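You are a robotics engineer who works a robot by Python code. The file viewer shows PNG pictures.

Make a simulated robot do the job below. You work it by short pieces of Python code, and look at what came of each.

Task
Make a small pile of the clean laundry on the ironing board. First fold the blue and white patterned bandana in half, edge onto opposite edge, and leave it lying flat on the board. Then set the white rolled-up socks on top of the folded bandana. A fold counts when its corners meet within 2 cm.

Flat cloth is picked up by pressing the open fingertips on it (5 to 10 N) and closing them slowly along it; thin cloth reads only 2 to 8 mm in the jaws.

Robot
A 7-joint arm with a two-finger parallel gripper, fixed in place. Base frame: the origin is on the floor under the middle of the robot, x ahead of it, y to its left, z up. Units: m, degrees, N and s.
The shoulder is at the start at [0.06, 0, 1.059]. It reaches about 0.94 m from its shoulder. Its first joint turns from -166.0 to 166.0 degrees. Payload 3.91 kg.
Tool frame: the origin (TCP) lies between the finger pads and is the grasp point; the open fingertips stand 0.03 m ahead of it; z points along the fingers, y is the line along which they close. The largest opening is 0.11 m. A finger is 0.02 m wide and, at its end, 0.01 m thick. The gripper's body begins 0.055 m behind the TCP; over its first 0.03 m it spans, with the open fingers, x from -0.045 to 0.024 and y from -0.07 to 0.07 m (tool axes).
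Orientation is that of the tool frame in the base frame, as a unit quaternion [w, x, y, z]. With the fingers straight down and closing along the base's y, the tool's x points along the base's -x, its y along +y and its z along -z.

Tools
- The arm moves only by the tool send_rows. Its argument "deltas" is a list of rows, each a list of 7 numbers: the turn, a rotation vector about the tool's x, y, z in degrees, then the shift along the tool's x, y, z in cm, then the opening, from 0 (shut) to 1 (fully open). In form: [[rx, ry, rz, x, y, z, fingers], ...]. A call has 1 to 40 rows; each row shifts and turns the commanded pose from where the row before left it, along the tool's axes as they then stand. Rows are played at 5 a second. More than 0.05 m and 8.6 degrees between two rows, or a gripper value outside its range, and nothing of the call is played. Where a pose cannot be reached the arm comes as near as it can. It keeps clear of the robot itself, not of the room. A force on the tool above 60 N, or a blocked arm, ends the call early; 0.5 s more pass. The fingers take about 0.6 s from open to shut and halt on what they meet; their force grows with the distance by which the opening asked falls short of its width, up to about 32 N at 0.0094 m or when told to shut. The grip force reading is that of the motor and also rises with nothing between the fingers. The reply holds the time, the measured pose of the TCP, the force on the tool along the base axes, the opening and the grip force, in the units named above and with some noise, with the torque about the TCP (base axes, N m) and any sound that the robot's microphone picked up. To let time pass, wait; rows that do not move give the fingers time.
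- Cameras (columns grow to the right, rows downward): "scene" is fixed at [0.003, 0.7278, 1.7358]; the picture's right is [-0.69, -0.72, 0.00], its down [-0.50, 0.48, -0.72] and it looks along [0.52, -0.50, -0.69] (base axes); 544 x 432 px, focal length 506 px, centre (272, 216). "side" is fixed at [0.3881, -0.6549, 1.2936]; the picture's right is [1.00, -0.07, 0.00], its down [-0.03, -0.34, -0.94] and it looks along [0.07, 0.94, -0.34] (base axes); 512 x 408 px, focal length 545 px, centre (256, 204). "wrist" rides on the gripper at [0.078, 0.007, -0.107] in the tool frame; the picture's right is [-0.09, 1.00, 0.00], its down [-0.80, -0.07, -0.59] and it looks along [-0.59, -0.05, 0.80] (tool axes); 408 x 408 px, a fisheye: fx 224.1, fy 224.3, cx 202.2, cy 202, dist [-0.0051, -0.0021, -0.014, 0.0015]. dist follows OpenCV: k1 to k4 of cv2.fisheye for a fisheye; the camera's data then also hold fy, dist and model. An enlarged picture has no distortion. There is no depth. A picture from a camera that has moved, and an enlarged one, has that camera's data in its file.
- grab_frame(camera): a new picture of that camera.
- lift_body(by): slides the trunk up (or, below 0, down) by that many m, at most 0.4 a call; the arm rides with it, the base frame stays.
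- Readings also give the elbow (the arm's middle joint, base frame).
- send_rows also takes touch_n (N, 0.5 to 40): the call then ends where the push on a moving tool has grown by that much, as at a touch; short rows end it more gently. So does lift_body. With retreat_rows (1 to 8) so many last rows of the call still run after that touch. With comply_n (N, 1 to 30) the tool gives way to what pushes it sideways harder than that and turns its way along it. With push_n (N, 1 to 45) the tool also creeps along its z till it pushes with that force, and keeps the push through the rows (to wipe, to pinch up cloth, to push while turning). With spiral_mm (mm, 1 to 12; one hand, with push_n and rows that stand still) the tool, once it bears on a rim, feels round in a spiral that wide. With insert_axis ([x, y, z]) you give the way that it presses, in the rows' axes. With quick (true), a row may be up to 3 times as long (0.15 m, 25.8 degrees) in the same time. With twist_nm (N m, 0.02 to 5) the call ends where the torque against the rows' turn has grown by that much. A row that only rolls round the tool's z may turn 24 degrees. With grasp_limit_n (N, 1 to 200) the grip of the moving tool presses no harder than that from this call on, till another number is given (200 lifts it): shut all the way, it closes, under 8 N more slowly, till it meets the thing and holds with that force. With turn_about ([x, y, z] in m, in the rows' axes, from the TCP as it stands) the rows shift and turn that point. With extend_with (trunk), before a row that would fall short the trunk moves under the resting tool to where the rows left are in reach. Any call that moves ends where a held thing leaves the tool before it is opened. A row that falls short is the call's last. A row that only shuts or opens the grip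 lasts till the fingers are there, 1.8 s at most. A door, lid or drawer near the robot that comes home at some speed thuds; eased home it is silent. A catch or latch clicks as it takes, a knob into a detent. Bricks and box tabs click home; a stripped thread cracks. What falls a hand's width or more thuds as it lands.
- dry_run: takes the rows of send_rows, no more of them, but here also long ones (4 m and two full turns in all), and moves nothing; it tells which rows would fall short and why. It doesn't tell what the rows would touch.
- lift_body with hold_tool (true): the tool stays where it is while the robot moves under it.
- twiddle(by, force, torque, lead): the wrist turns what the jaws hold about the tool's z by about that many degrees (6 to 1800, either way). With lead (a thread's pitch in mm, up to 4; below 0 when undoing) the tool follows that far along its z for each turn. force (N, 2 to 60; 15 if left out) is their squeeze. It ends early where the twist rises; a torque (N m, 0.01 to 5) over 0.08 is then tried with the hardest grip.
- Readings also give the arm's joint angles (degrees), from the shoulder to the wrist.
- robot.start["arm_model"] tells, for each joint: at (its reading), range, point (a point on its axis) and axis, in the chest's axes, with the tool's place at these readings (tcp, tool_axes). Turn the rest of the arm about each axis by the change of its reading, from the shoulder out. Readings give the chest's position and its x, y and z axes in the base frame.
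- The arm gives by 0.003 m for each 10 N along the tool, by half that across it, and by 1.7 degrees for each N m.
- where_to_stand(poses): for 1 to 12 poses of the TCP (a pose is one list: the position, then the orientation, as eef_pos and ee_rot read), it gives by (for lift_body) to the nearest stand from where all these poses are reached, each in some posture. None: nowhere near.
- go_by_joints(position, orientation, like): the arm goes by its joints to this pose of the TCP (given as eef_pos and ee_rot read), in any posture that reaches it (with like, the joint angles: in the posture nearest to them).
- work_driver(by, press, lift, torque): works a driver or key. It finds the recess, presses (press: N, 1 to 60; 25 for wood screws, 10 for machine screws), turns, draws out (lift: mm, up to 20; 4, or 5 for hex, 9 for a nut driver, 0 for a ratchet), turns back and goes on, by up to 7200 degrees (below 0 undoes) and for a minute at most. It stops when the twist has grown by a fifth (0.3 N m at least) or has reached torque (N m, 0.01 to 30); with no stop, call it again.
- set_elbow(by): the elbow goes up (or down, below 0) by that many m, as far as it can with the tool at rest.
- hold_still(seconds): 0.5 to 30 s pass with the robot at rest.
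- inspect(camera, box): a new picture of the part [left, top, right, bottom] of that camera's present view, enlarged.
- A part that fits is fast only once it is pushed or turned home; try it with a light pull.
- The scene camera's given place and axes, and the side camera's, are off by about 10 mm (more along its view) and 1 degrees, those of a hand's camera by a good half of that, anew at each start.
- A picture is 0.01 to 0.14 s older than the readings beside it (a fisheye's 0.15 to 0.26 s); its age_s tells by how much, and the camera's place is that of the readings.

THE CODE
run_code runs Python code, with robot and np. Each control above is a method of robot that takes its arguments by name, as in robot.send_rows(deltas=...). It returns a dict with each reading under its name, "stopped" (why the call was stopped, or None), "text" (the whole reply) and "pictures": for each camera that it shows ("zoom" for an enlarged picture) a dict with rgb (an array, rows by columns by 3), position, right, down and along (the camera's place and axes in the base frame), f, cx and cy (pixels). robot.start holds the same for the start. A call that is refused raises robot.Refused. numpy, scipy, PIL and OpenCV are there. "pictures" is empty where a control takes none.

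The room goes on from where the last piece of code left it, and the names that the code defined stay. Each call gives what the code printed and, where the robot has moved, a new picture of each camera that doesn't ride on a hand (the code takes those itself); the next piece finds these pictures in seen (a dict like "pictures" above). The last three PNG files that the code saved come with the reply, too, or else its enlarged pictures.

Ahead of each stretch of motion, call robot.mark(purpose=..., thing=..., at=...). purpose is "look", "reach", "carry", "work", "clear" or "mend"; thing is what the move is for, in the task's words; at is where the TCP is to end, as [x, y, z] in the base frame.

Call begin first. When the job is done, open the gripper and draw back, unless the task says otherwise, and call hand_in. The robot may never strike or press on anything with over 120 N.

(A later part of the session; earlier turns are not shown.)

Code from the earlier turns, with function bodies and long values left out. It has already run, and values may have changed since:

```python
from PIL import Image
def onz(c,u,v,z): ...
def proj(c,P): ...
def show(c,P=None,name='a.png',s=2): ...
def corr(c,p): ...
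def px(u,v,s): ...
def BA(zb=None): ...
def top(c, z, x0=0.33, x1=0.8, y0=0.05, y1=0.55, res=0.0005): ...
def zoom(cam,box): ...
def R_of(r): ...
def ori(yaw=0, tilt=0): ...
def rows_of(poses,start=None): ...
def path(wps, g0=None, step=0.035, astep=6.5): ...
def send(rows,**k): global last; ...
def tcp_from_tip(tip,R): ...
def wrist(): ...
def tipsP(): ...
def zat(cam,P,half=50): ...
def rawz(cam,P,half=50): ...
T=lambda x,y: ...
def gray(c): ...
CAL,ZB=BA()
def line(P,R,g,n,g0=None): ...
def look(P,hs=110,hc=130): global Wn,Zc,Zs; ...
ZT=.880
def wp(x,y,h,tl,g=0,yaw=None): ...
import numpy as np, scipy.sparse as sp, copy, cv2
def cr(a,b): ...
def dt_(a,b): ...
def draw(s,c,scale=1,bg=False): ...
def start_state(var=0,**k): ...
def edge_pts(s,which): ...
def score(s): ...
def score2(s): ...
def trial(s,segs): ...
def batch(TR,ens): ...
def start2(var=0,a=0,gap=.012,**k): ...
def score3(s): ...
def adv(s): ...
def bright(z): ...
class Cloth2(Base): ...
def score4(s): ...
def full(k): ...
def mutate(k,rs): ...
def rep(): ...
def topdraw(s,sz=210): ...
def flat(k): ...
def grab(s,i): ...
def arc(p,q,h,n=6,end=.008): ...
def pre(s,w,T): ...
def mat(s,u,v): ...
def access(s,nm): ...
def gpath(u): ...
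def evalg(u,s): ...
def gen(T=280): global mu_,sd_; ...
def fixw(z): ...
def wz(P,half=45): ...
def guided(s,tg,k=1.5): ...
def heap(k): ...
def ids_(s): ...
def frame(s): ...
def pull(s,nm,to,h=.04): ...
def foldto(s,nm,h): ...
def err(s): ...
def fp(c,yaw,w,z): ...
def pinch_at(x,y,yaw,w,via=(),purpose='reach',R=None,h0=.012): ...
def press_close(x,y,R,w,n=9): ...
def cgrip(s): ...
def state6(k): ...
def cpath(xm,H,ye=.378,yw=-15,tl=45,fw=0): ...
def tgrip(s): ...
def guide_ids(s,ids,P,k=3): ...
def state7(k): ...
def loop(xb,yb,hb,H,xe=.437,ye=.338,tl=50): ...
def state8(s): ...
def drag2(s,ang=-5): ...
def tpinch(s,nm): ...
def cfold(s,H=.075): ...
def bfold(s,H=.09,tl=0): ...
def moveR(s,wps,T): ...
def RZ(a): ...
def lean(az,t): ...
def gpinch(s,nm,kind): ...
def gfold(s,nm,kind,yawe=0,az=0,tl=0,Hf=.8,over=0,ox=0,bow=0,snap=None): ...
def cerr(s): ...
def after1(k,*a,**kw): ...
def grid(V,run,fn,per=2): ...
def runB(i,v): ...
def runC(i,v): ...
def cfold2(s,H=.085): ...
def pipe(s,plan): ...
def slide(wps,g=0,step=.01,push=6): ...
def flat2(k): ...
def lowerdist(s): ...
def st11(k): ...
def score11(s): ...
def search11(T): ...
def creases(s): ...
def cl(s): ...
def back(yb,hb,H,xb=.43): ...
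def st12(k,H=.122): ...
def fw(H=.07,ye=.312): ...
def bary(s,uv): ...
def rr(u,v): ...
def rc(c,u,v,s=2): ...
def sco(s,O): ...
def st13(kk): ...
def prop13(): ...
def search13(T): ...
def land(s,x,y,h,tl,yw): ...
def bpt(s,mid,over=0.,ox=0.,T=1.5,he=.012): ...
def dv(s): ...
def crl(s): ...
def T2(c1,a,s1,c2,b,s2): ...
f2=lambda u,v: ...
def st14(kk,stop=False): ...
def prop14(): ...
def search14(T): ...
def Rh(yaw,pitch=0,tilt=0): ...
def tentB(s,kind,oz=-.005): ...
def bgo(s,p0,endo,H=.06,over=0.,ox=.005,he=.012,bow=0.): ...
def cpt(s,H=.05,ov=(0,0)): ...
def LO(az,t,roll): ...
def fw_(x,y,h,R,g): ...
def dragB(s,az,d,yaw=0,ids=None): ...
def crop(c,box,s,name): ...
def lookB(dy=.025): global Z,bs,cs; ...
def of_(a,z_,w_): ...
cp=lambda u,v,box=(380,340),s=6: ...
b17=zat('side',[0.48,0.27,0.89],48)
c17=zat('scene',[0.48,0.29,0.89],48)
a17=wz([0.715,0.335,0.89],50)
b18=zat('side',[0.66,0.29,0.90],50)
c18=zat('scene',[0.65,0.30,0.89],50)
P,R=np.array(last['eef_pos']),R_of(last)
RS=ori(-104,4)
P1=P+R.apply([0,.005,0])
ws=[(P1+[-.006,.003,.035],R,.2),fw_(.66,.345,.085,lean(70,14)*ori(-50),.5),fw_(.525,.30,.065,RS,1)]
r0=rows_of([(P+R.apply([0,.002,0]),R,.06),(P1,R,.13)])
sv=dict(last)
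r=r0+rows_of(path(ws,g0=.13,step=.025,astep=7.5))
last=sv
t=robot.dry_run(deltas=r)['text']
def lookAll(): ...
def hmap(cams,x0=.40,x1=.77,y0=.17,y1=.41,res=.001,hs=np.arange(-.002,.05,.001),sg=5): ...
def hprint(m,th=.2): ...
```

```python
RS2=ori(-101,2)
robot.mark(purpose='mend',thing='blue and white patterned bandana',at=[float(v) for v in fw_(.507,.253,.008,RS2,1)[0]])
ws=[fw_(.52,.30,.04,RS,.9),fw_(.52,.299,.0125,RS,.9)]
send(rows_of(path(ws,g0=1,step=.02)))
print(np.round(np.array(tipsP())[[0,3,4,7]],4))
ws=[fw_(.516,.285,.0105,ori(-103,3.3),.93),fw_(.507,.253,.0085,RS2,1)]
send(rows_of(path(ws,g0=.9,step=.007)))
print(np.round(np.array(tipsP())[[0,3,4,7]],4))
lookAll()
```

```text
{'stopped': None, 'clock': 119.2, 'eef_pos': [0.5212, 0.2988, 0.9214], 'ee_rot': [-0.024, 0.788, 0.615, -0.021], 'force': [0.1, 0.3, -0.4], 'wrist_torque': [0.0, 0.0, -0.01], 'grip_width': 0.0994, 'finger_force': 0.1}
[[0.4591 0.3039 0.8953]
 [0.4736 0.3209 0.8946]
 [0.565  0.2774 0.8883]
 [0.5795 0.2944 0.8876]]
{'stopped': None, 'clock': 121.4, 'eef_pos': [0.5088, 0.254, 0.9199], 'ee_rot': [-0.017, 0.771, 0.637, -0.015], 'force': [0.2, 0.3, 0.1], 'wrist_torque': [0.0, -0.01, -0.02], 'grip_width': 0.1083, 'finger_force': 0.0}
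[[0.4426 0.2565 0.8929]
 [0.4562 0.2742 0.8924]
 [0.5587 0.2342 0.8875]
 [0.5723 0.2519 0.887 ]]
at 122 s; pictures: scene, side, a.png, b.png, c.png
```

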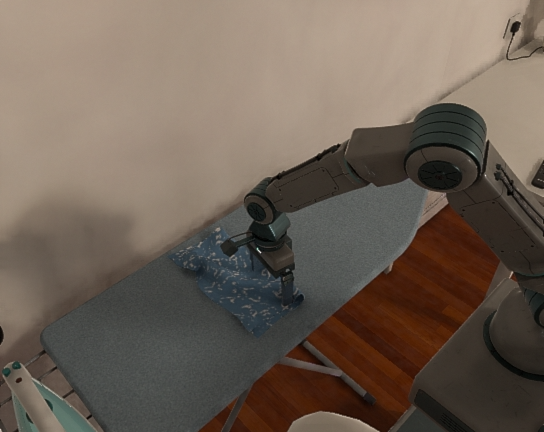

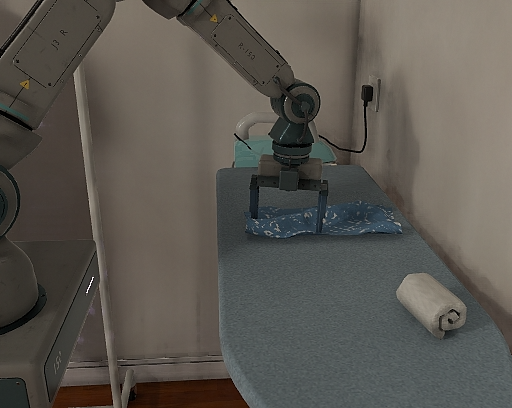

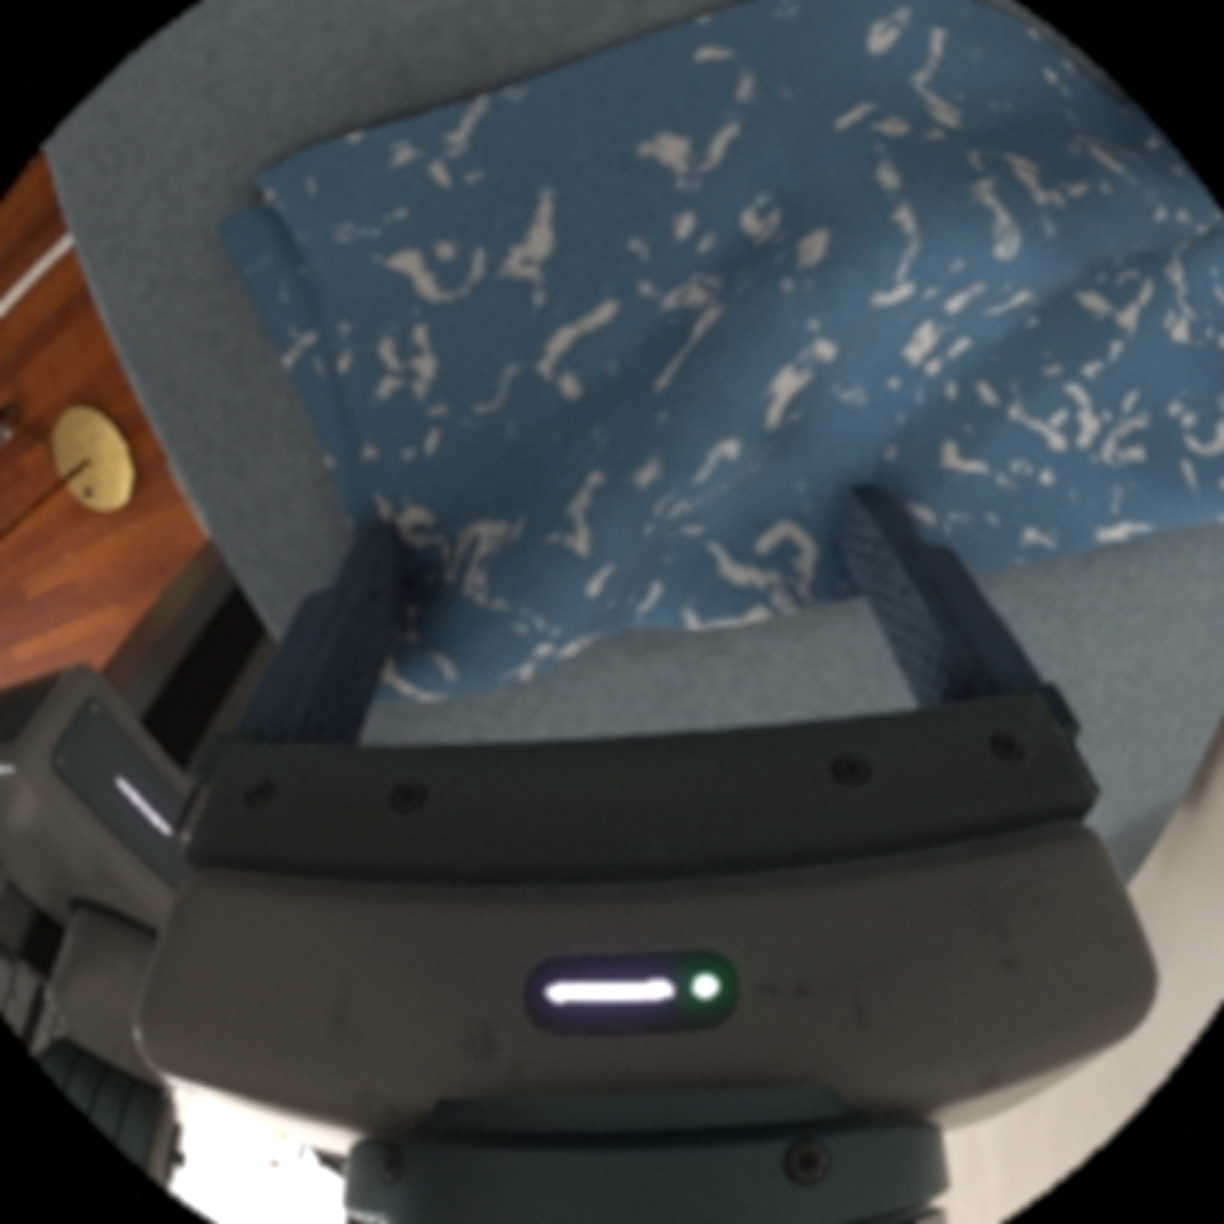

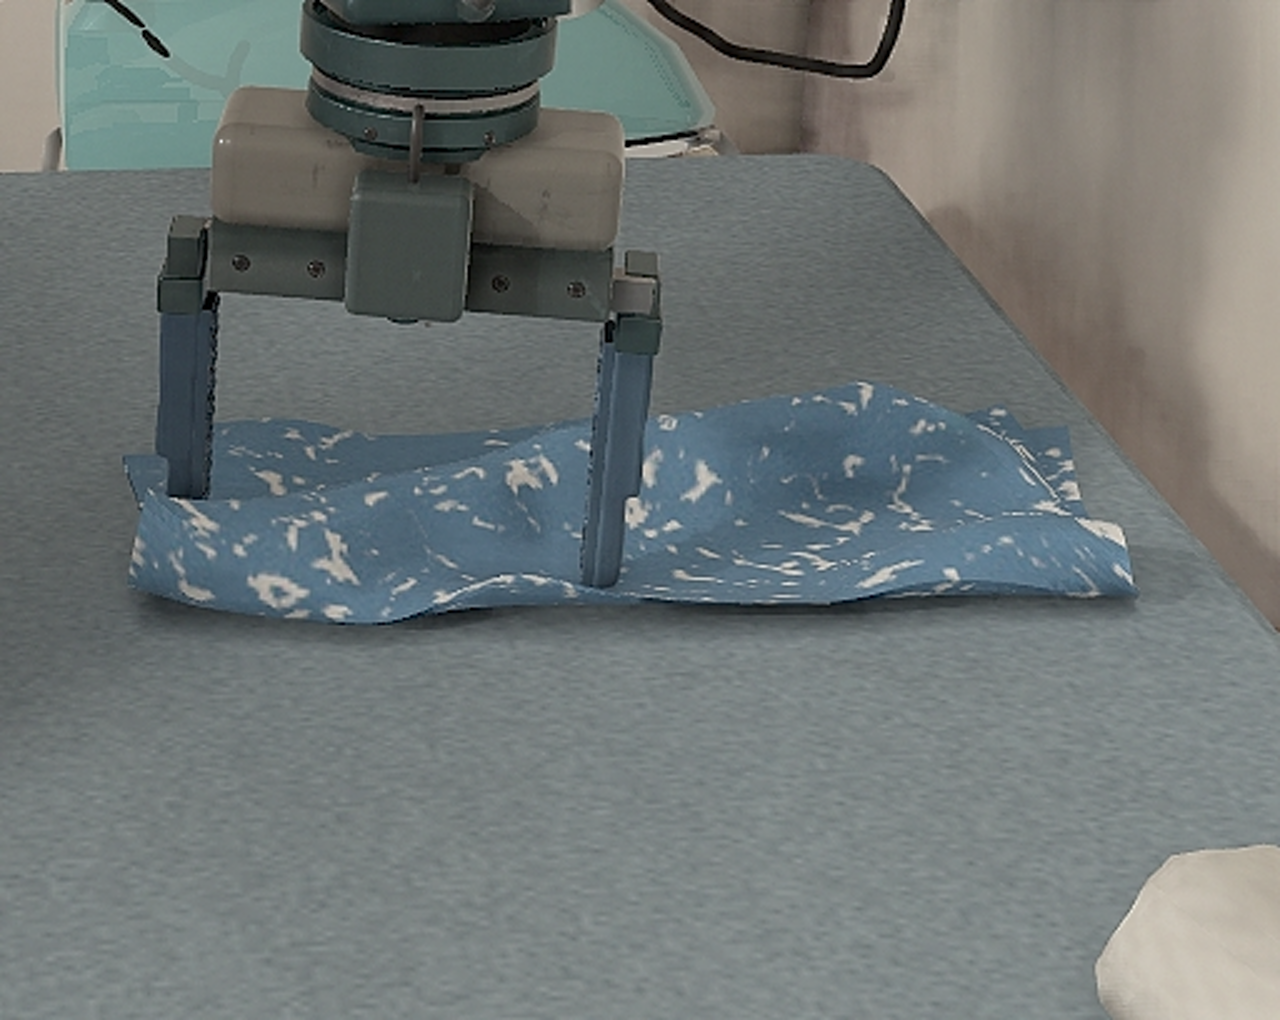

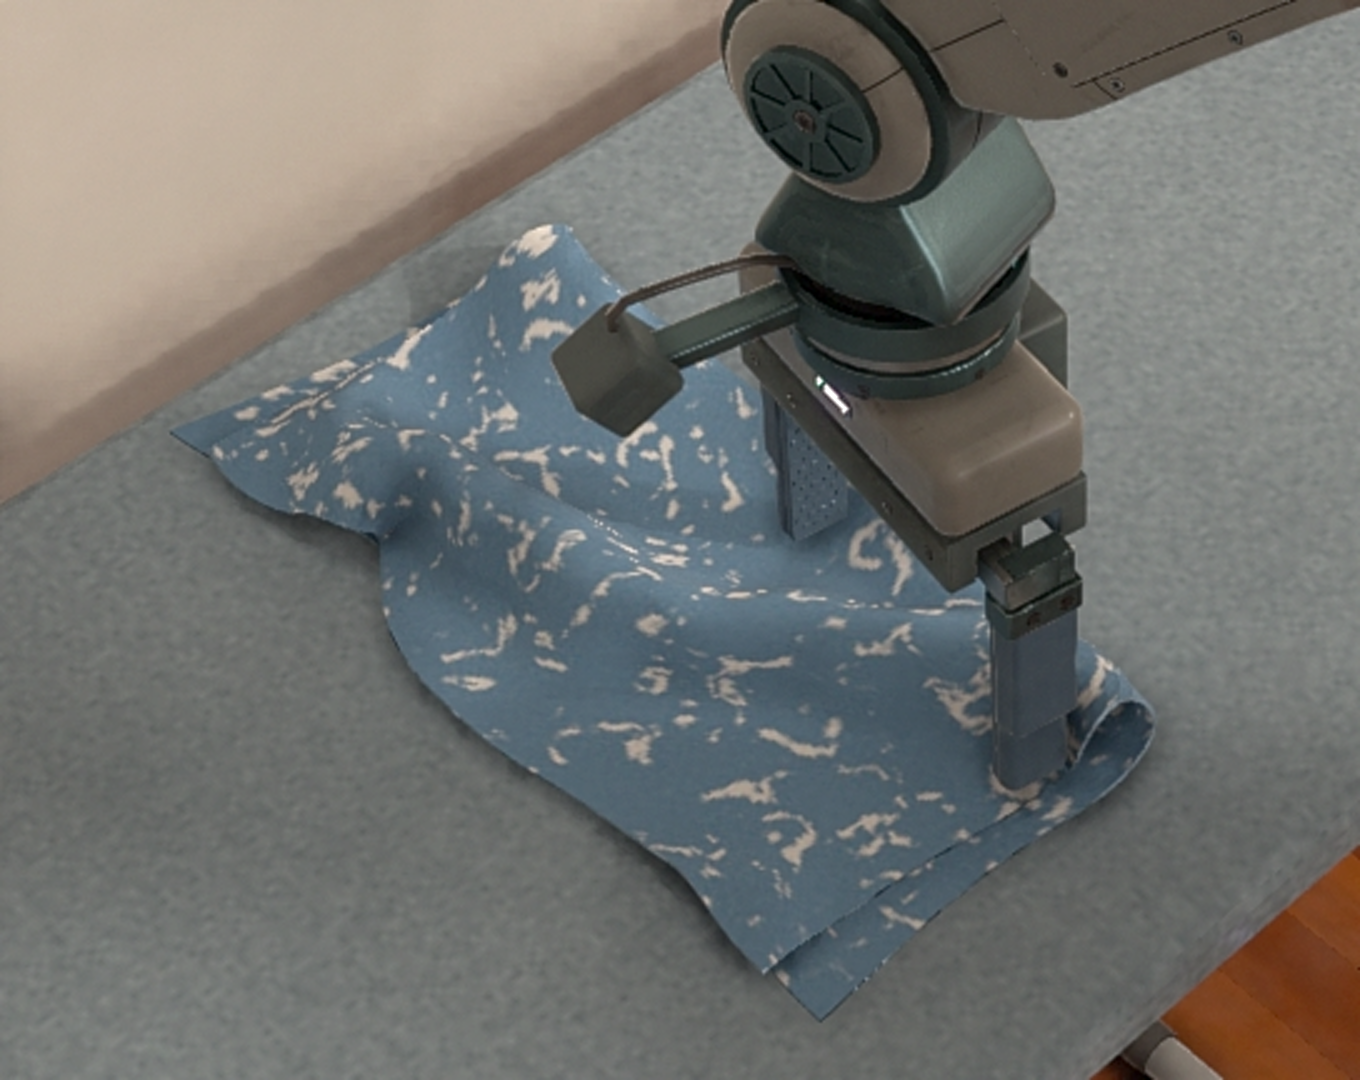

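```python
Zs19,Zc19,Wn19=Zs,Zc,Wn
print('C',T2(Zc,(765,975),2.5,Wn,(254,180),3),'D',onz(Zc,*px(821,1021,2.5),ZB),'A',onz(Zc,*px(168,432,2.5),ZB),'B',onz(Zc,*px(211,450,2.5),ZB+.004),T2(Zc,(211,450),2.5,Zs,(1003,408),2.5))
print('ring',T2(Zs,(277,590),2.5,Wn,(585,643),3),'cl',T2(Zs,(195,515),2.5,Wn,(410,690),3),'Ch',T2(Zc,(860,545),2.5,Wn,(795,530),3),'blobW',T2(Zc,(537,240),2.5,Zs,(1100,527),2.5))
print([np.round(onz(Zs,*px(*p,2.5),ZB+.003),3).tolist() for p in[(130,582),(250,617),(350,624),(450,608),(600,600),(800,604),(1000,594),(1136,597)]])
hprint(hmap([Wn,Zc,Zs]))
Image.fromarray(top(Zc,ZB+.003,.38,.78,.15,.45,.0004)).save('a.png');Image.fromarray(top(Wn,ZB+.003,.38,.78,.15,.45,.0004)).save('b.png')
```

```text
C (array([0.4538, 0.3635, 0.0057]), 0.0004) D [0.4347 0.3594 0.8791] A [0.7417 0.3636 0.8791] B [0.7224 0.3598 0.8831] (array([0.7197, 0.3612, 0.0072]), 0.0)
ring (array([0.4805, 0.2252, 0.0109]), 0.009) cl (array([0.449 , 0.2369, 0.0321]), 0.0004) Ch (array([0.5499, 0.2396, 0.0041]), 0.002) blobW (array([0.7101, 0.2348, 0.0209]), 0.0002)
[[0.432, 0.256, 0.882], [0.464, 0.23, 0.882], [0.492, 0.223, 0.882], [0.522, 0.232, 0.882], [0.565, 0.234, 0.882], [0.622, 0.227, 0.882], [0.681, 0.229, 0.882], [0.719, 0.225, 0.882]]
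x\y  400 390 380 370 360 350 340 330 320 310 300 290 280 270 260 250 240 230 220 210 200 190 180
0.75   3   2   3   4   0   0   1   1   4   4   4   4   4   4   3   3   1   3   5   8   .   .   .
0.73  24  24  25  29  29  28   0  26  27   0  29  30  28  27  27  26  26  26  28  25  25  25  26
0.71  47  49  49  49  49  49  48  46  48  48  48  49  49  48  49  49  21  20  47  46  47  47  49
0.69   .   .   .   .   8   7  14  14   .  -2   1   1   .   .   9  -2   .  21  21   .   .   .   .
0.67   .   .   .   .   .   .   .   .  19   .   1   1   2   2  -2   .  26   .   7   7   .   .   .
0.65   .   .   .   .   .   .   .   .   .   .   2   1   1   1  -2  49   .  41  41   .   .   .   .
0.63   .   .   .   .   .   0   2  23  28   .   2   2   1   1   1   2   2   5   5   5   .  23  23
0.61   .   .   .   .   .  -1   5  18  28  26  11  14   1   1   1   2   2   6   6   5  15   .   .
0.59   .   .   .   8   5   3   8  10  25  26  18  10   4   2   1   2   8  20   6   .   .  21  21
0.57   .   .   .   3  44  44   8   8  21  24  23  18   6   5   2   2   .   .   6  11  45   .   .
0.55   .   .   .   3   3   2   1   1   4   5  23  23  20  20   .   6   7   8   .   .   .   .   .
0.53   .   .   .   3   4   3   2   2   1   3   3  15  27  26  35   8   8   9   .   .   .   .   .
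0.51   .   .   .  41   6   6   2   2   1   1   1   2  26  27  29  28   9  10   4   .   .   .   .
0.49   .  42  43  10   9   8   4   2   2   1   1   1   2  23  29  29  -2   8   8   .   .   .   .
0.47   .   .   .   8   9   8   8   4   2   1   1   2   2   1   1  26  32  29  19   .   .   .   .
0.45   .   .   .   .   0   0   0   0   1   1   1   2   2   1  -2  32  32  32  12   .   .   .   .
0.43   .   .   .   .   0  -1  -1  -1   0   0  -1   0   1   1   .   6  13  12  12   .   .   .   .
0.41  40  39  39   .  33  33  34  34  34  35  35   .   .   .   .   .   .   .   .   .   .   .   .
at 122 s; pictures: a.png, b.png
```

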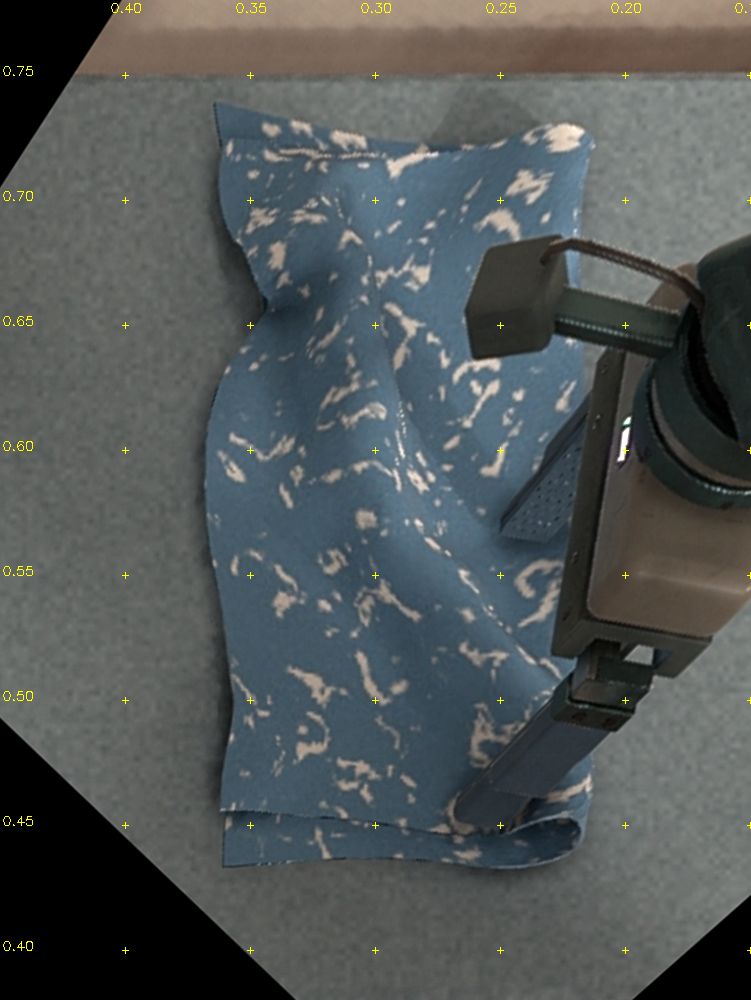

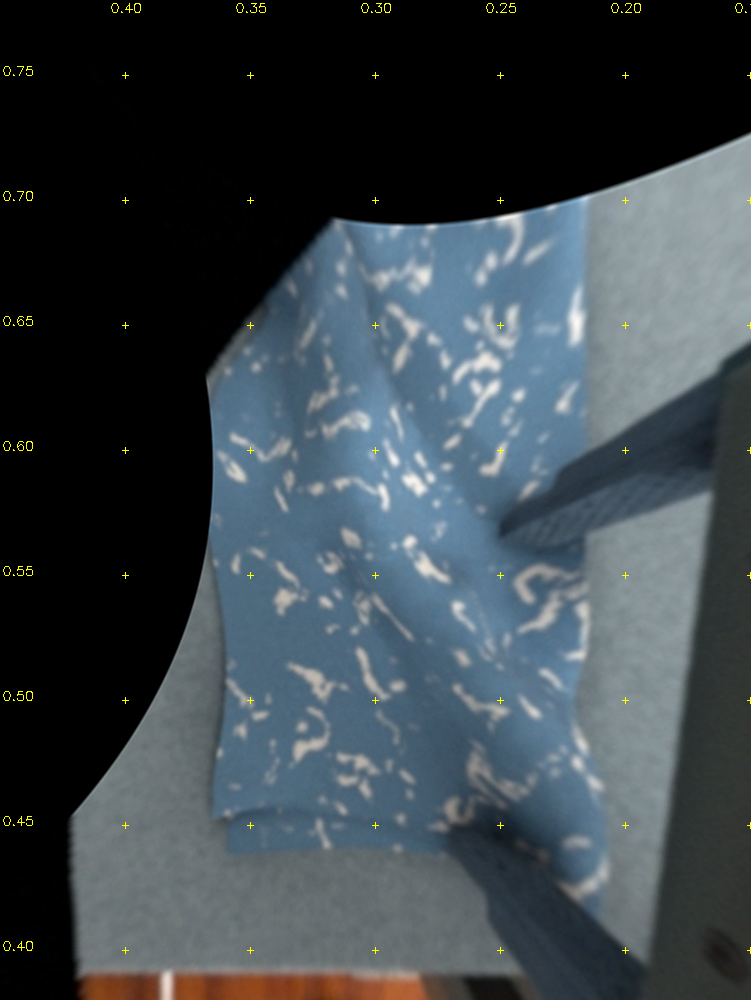

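```python
def f1pose(x,y,h,yaw,tl,w=.1085):  # pose by the centre of the -y fingertip
    R=ori(yaw,tl);return (tcp_from_tip(np.array([x,y,ZT+h])+R.apply([0,w/2+.005,0]),R),R,min(1,w/.1085))
ws=[f1pose(.4485,.2645,.012,-106,2.5),f1pose(.449,.266,.026,-105,2),f1pose(.451,.25,.042,-98,1)]
send(rows_of(path(ws,g0=1,step=.009,astep=2.5)))
lookAll()
```

```text
{'stopped': None, 'clock': 123.7, 'eef_pos': [0.5099, 0.2394, 0.9516], 'ee_rot': [-0.009, 0.753, 0.658, -0.004], 'force': [0.7, -0.3, 0.1], 'wrist_torque': [0.01, 0.01, -0.04], 'grip_width': 0.1083, 'finger_force': 0.1}
at 124 s; pictures: scene, side, a.png, b.png, c.png
```

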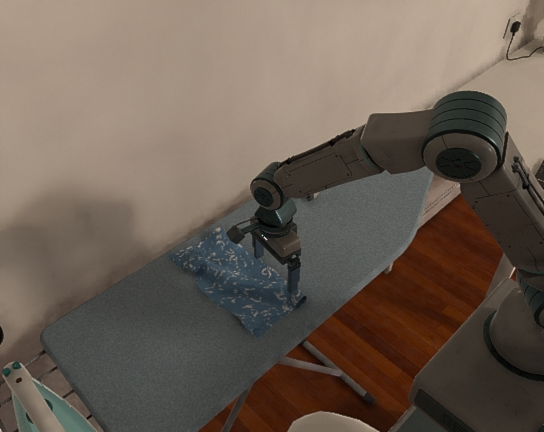

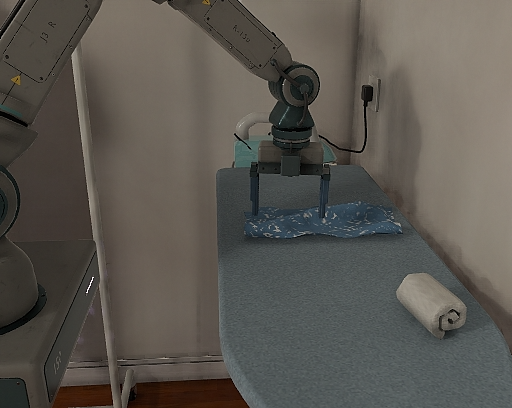

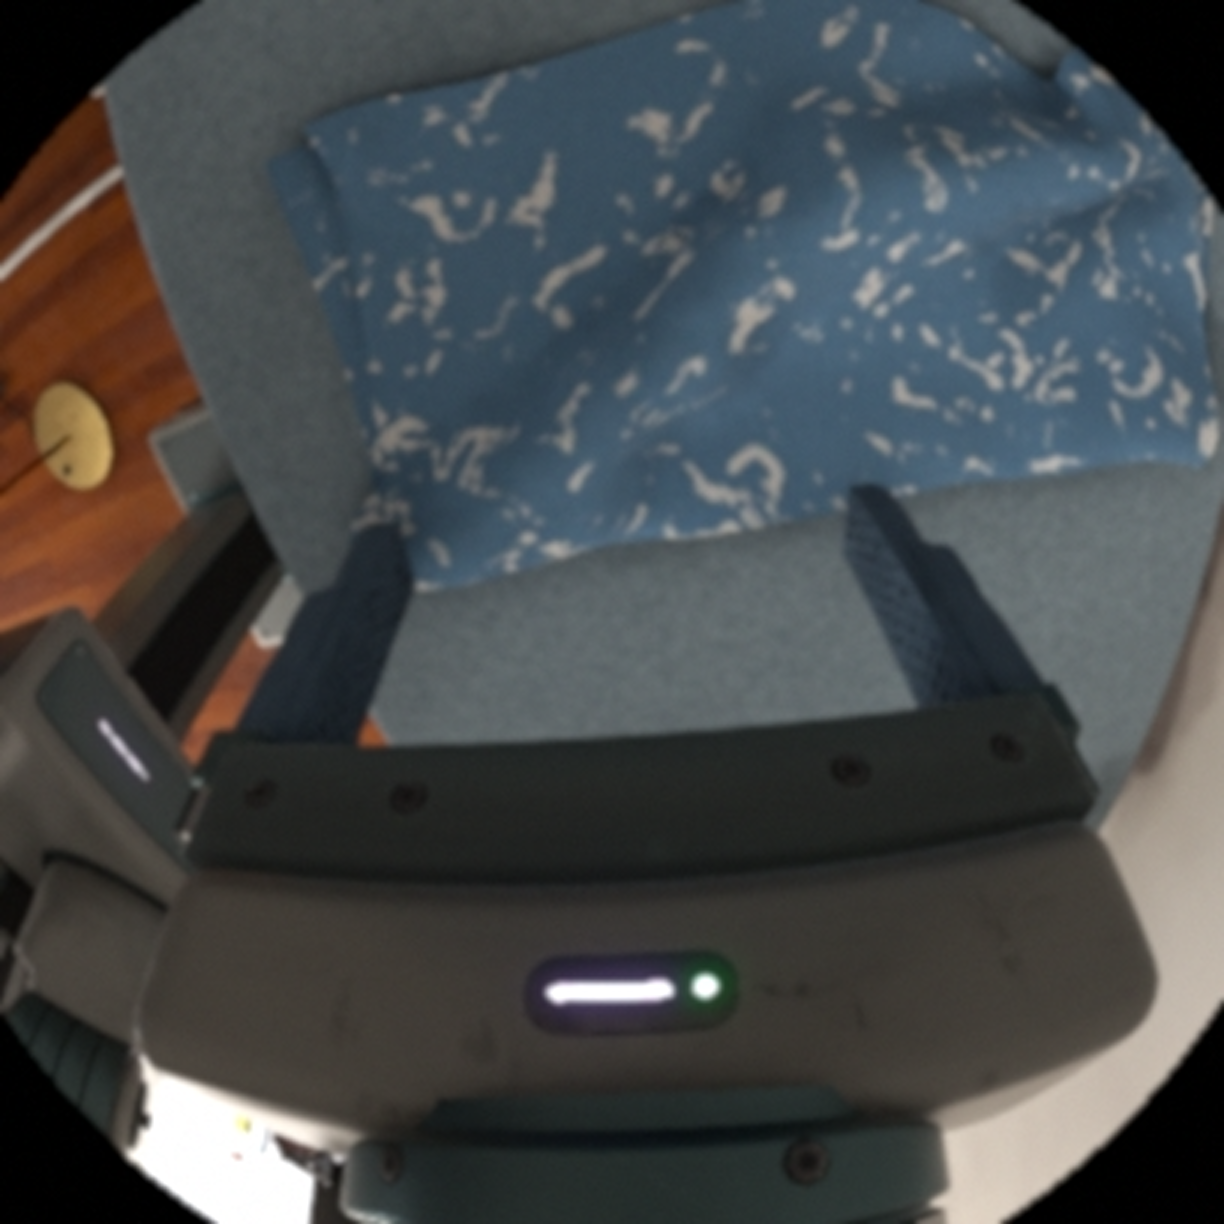

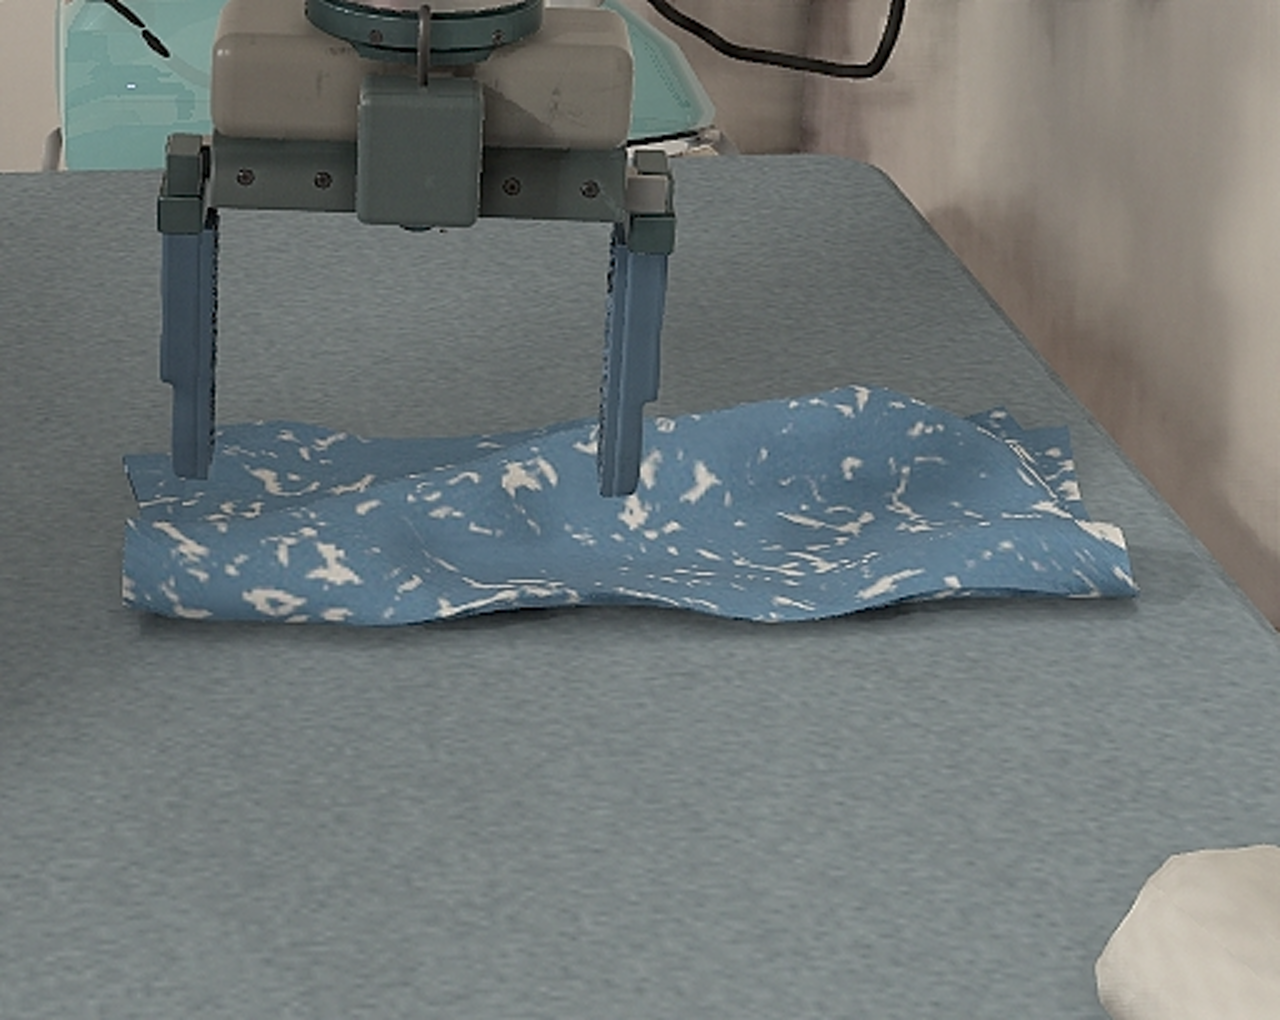

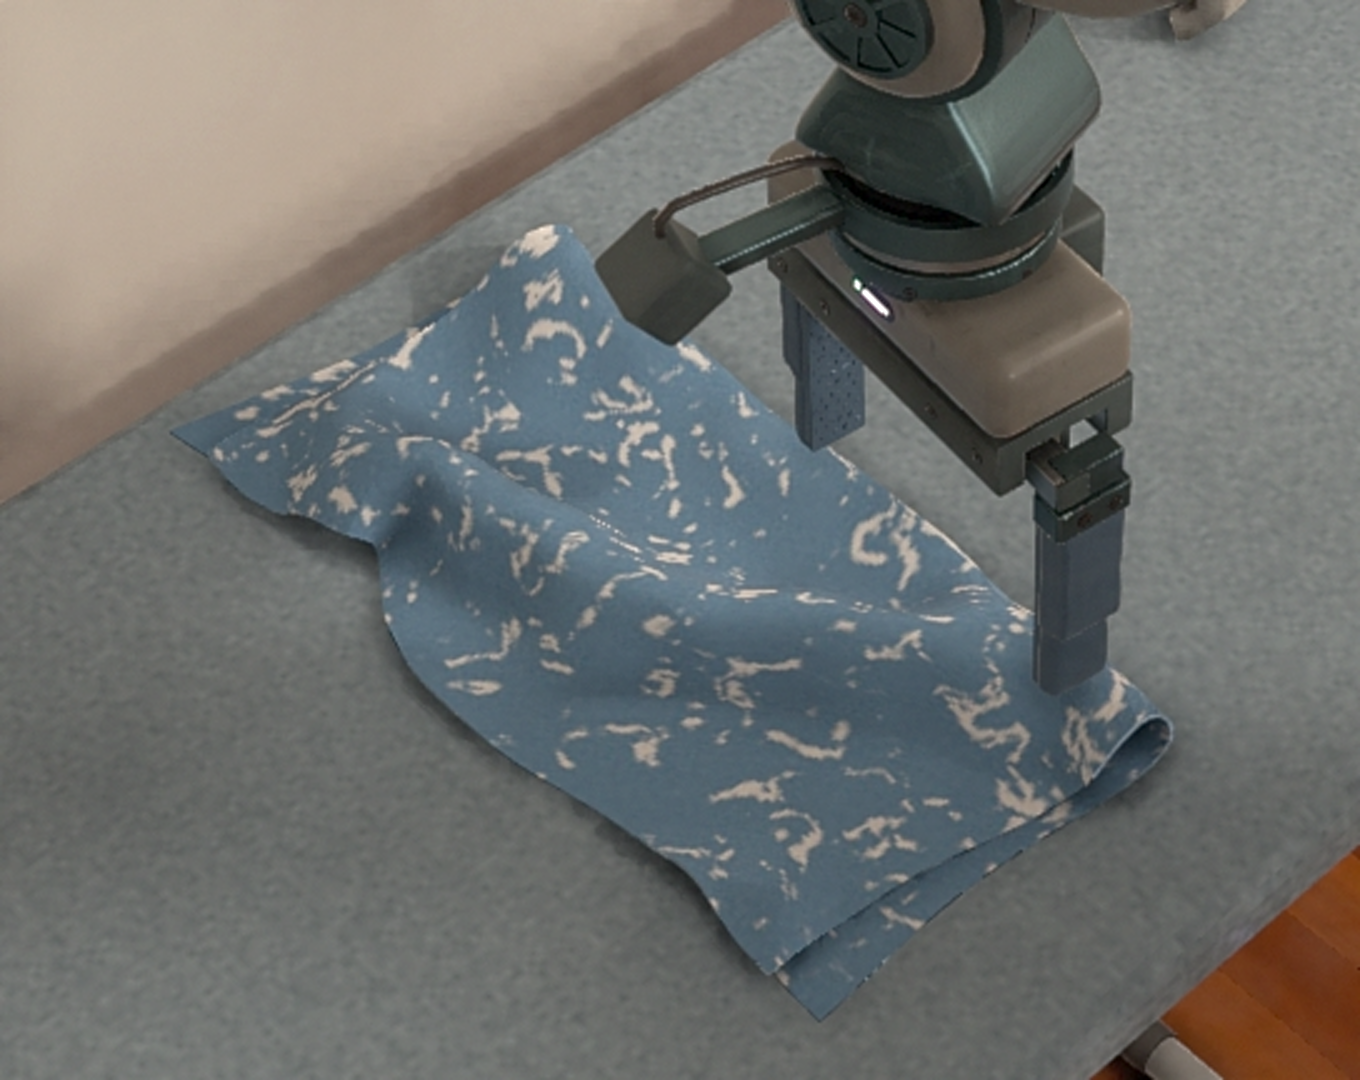

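```python
Zs20,Zc20,Wn20=Zs,Zc,Wn
print('C',T2(Zc,(771,976),2.5,Wn,(302,126),3),'D',onz(Zc,*px(821,1021,2.5),ZB),'B',T2(Zc,(211,451),2.5,Zs,(1003,409),2.5))
m20=hmap([Wn,Zc,Zs]);hprint(m20)
Image.fromarray(top(Zc,ZB+.003,.38,.78,.15,.45,.0004)).save('a.png')
b=zat('side',[0.68,0.32,0.89],45);c=zat('scene',[0.68,0.33,0.89],45);show(bright(b),None,'b.png',2.5);show(bright(c),None,'c.png',2.5)
```

```text
C (array([0.452 , 0.3627, 0.0064]), 0.0003) D [0.4347 0.3594 0.8791] B (array([0.7197, 0.3612, 0.0068]), 0.0)
x\y  400 390 380 370 360 350 340 330 320 310 300 290 280 270 260 250 240 230 220 210 200 190 180
0.75   2  -1   1   4   0   0   0   1   4   3   3   3   4   4   4   2   2   3   4   7   .   .   .
0.73  26  29  26  28  28  28   0   0   0   0   0  30  26  25  25  26  25  25  24  24  25  25  27
0.71  46  49  49  49  49  49  49  46  46  48   3   3  48  47   7  10  20  20   7  45  46  47  48
0.69   .   .   .   .   7   7  12  13   .  41   2   1  -1  32   7   8  20  21   5   5   .   .   .
0.67   .   .   .   .   .  18  18   .  26   .   1   1   2   2  16  16   9  -2   .   .   .   .   .
0.65   .   .   .   .  16   0  -2   .  28   .   2   1   1   1   2   8   8  11   1   1   .   .   .
0.63   .   .   .   .   .   .  17  19  27   .   2   2   1   1   1   2   3  24   2   2   .  46   .
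0.61   .   .   .   .  -2  -2   4  15  27  27  10  14   2   1   1   7  13   5   4  11  42  46  26
0.59   .   .   .   8   5   5   7  10  25  25  18   8   7   2   8   9   7   7   .  24  18   .   .
0.57   .   .   .   2   .   .   8   8  23  24  23  26   6   5   3   6  11  11  11   .   .   .   .
0.55   .   .   .   2   2   2   2   2   4   5  23  23  20  20   .   6   8  11  12   .   .   .  22
0.53   .   .   .   2   2   2   2   2   2   2   2  14  26  26  44   8   8   9   5   5   .   .   .
0.51   .   .   .   .   6   6   2   3   3   2   2   2  26  26  27  26  11  12  11   4   .   .   .
0.49   .   .   .   .   9   7   5   4   3   3   1   1   2  19  27  26  23  22  17   .   .   .   .
0.47   .   .   .   8   9   9   8   5   3   2   2   2   2  11   4  23  26  25   .  22  23   .   .
0.45   .   .   .   7   0   0   0   0   1   3   3   2   2   6   6  18  27  26  25   .   .   .   .
0.43   .   .   .   .   0   0   0   0   0   1   0   0   1   1   1   2   1   7   8   .   .   .   .
0.41   .   .   .   .  39  40  41  41  41  41   .   .   .   .   .   .   .   .   .   .   .   .   .
at 124 s; pictures: a.png, b.png, c.png
```

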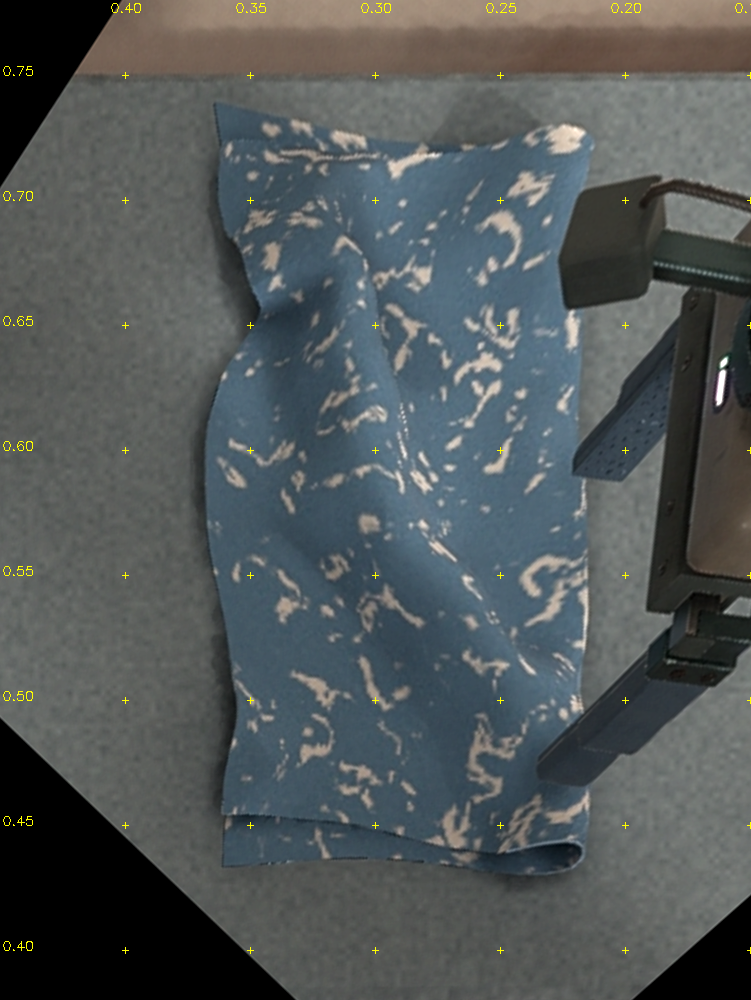

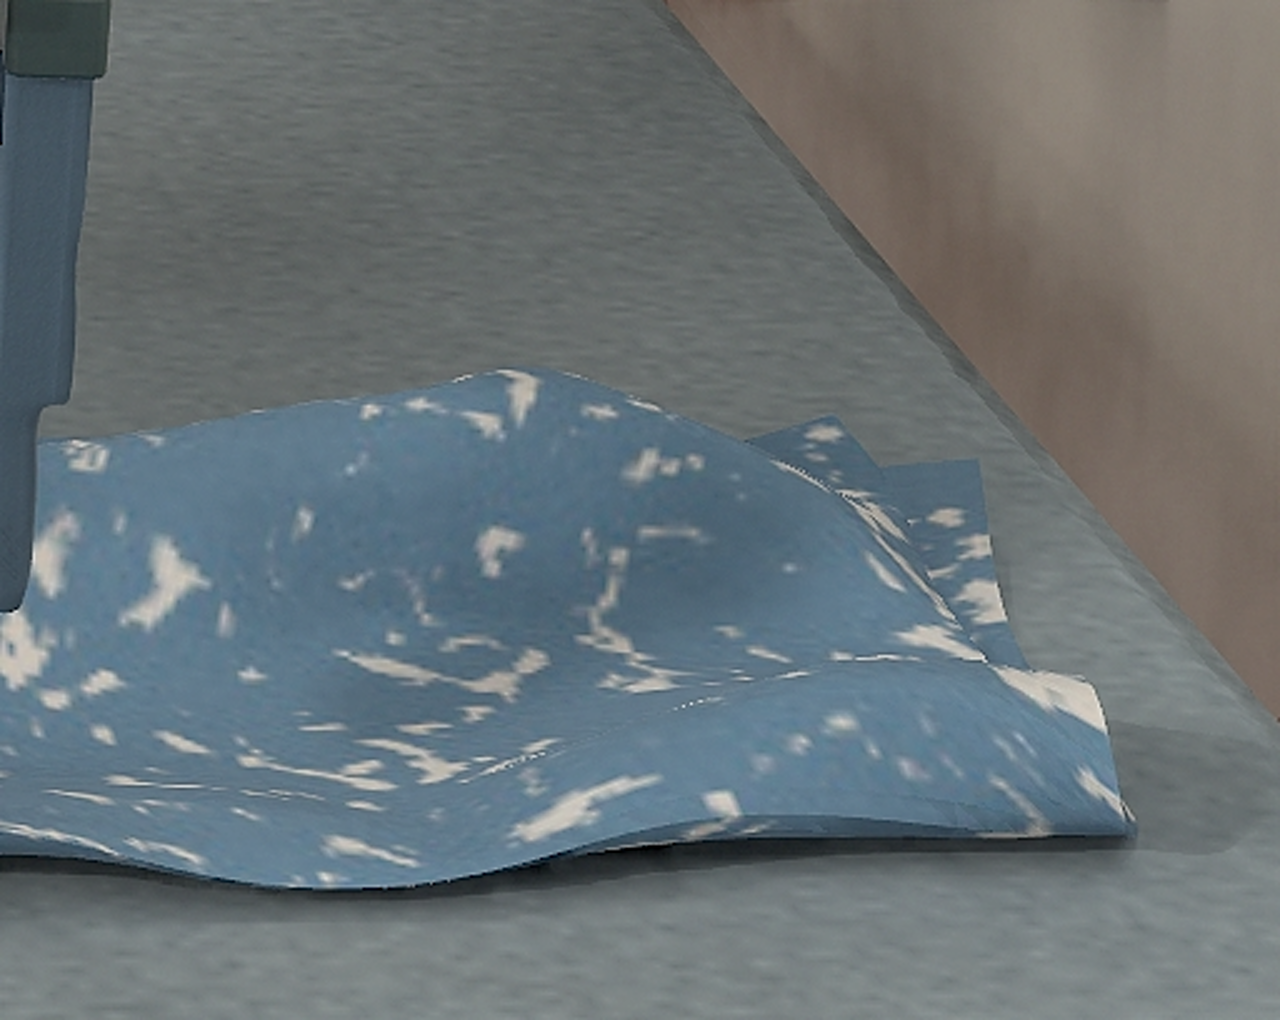

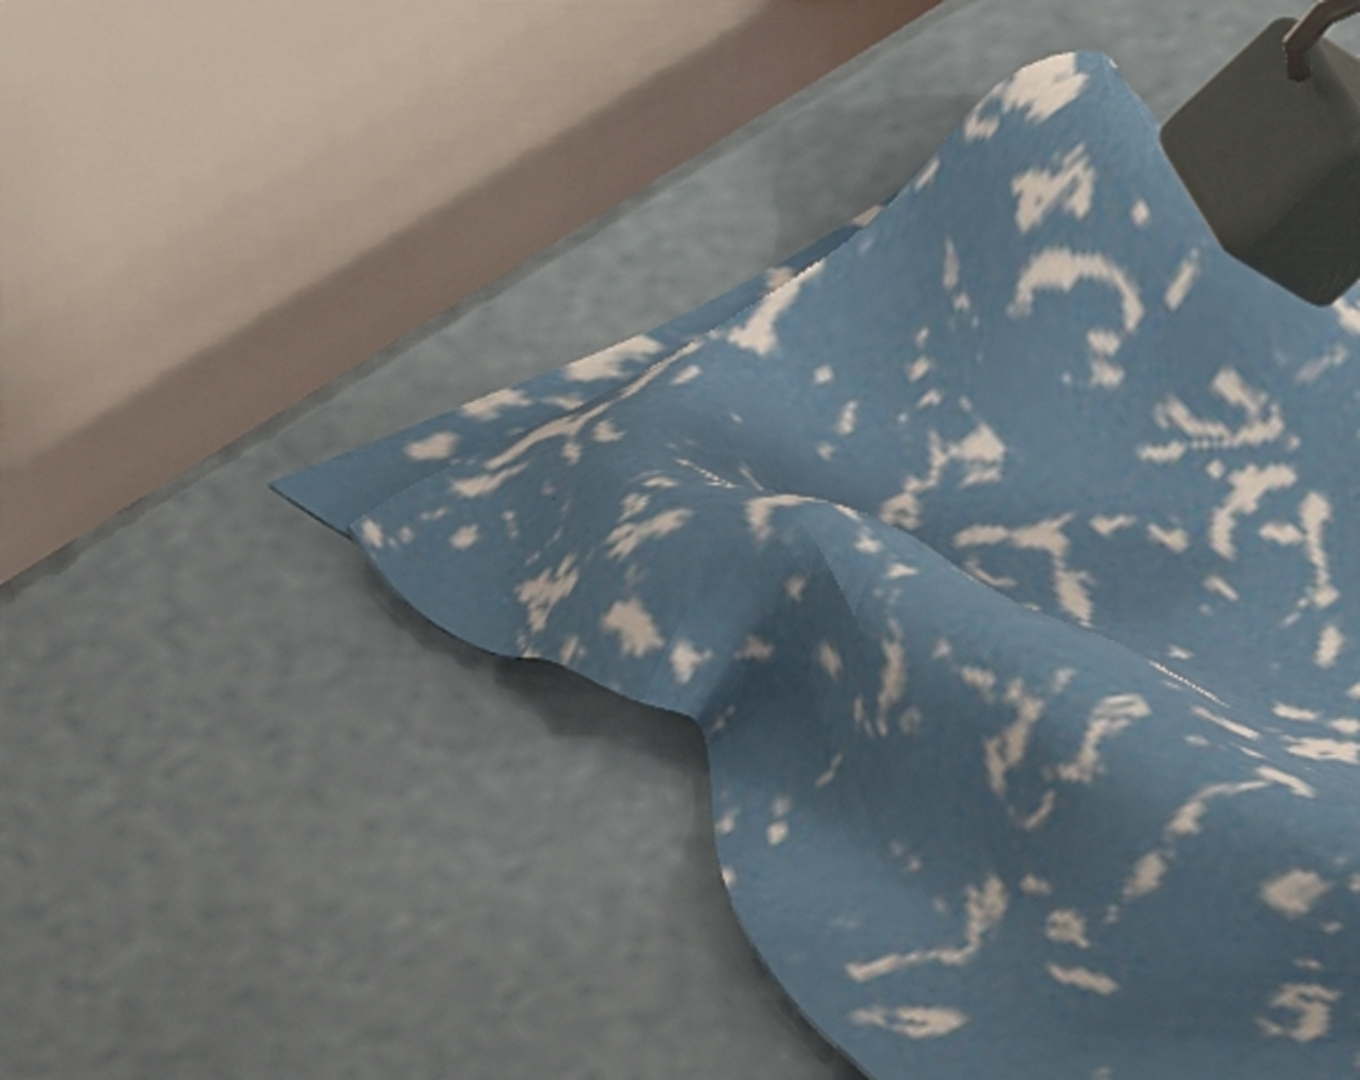

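```python
ws=[f1pose(.47,.31,.047,-93,.5),f1pose(.488,.357,.028,-89,0),f1pose(.49,.361,.011,-89,0)]
robot.mark(purpose='mend',thing='blue and white patterned bandana',at=[.53,.371,ZT+.031])
send(rows_of(path(ws,g0=1,step=.025)))
ps=[f1pose(.49,.361,h,-89,0) for h in(.007,.004,.002,0,-.002,-.004)]
send(rows_of(ps),touch_n=3);assert last['stopped']
print(np.round(np.array(tipsP())[[0,3,4,7]],4))
lookAll()
```

```text
{'stopped': None, 'clock': 125.7, 'eef_pos': [0.551, 0.3651, 0.9198], 'ee_rot': [0.002, 0.701, 0.713, 0.0], 'force': [0.2, -0.2, 0.3], 'wrist_torque': [0.03, 0.0, -0.01], 'grip_width': 0.1083, 'finger_force': 0.1}
{'stopped': "stopped in row 5: the force on the tool changed by as much as was asked; the commanded pose now lies on the row's line, as far along as the tool got", 'clock': 127.2, 'eef_pos': [0.5481, 0.3632, 0.9118], 'ee_rot': [0.002, 0.701, 0.713, 0.0], 'force': [-0.5, -0.9, 1.4], 'wrist_torque': [-0.03, 0.06, 0.0], 'grip_width': 0.1083, 'finger_force': 0.1}
[[0.4842 0.352  0.8816]
 [0.4939 0.3722 0.8816]
 [0.6025 0.354  0.882 ]
 [0.6122 0.3742 0.882 ]]
at 127 s; pictures: scene, side, a.png, b.png, c.png
```

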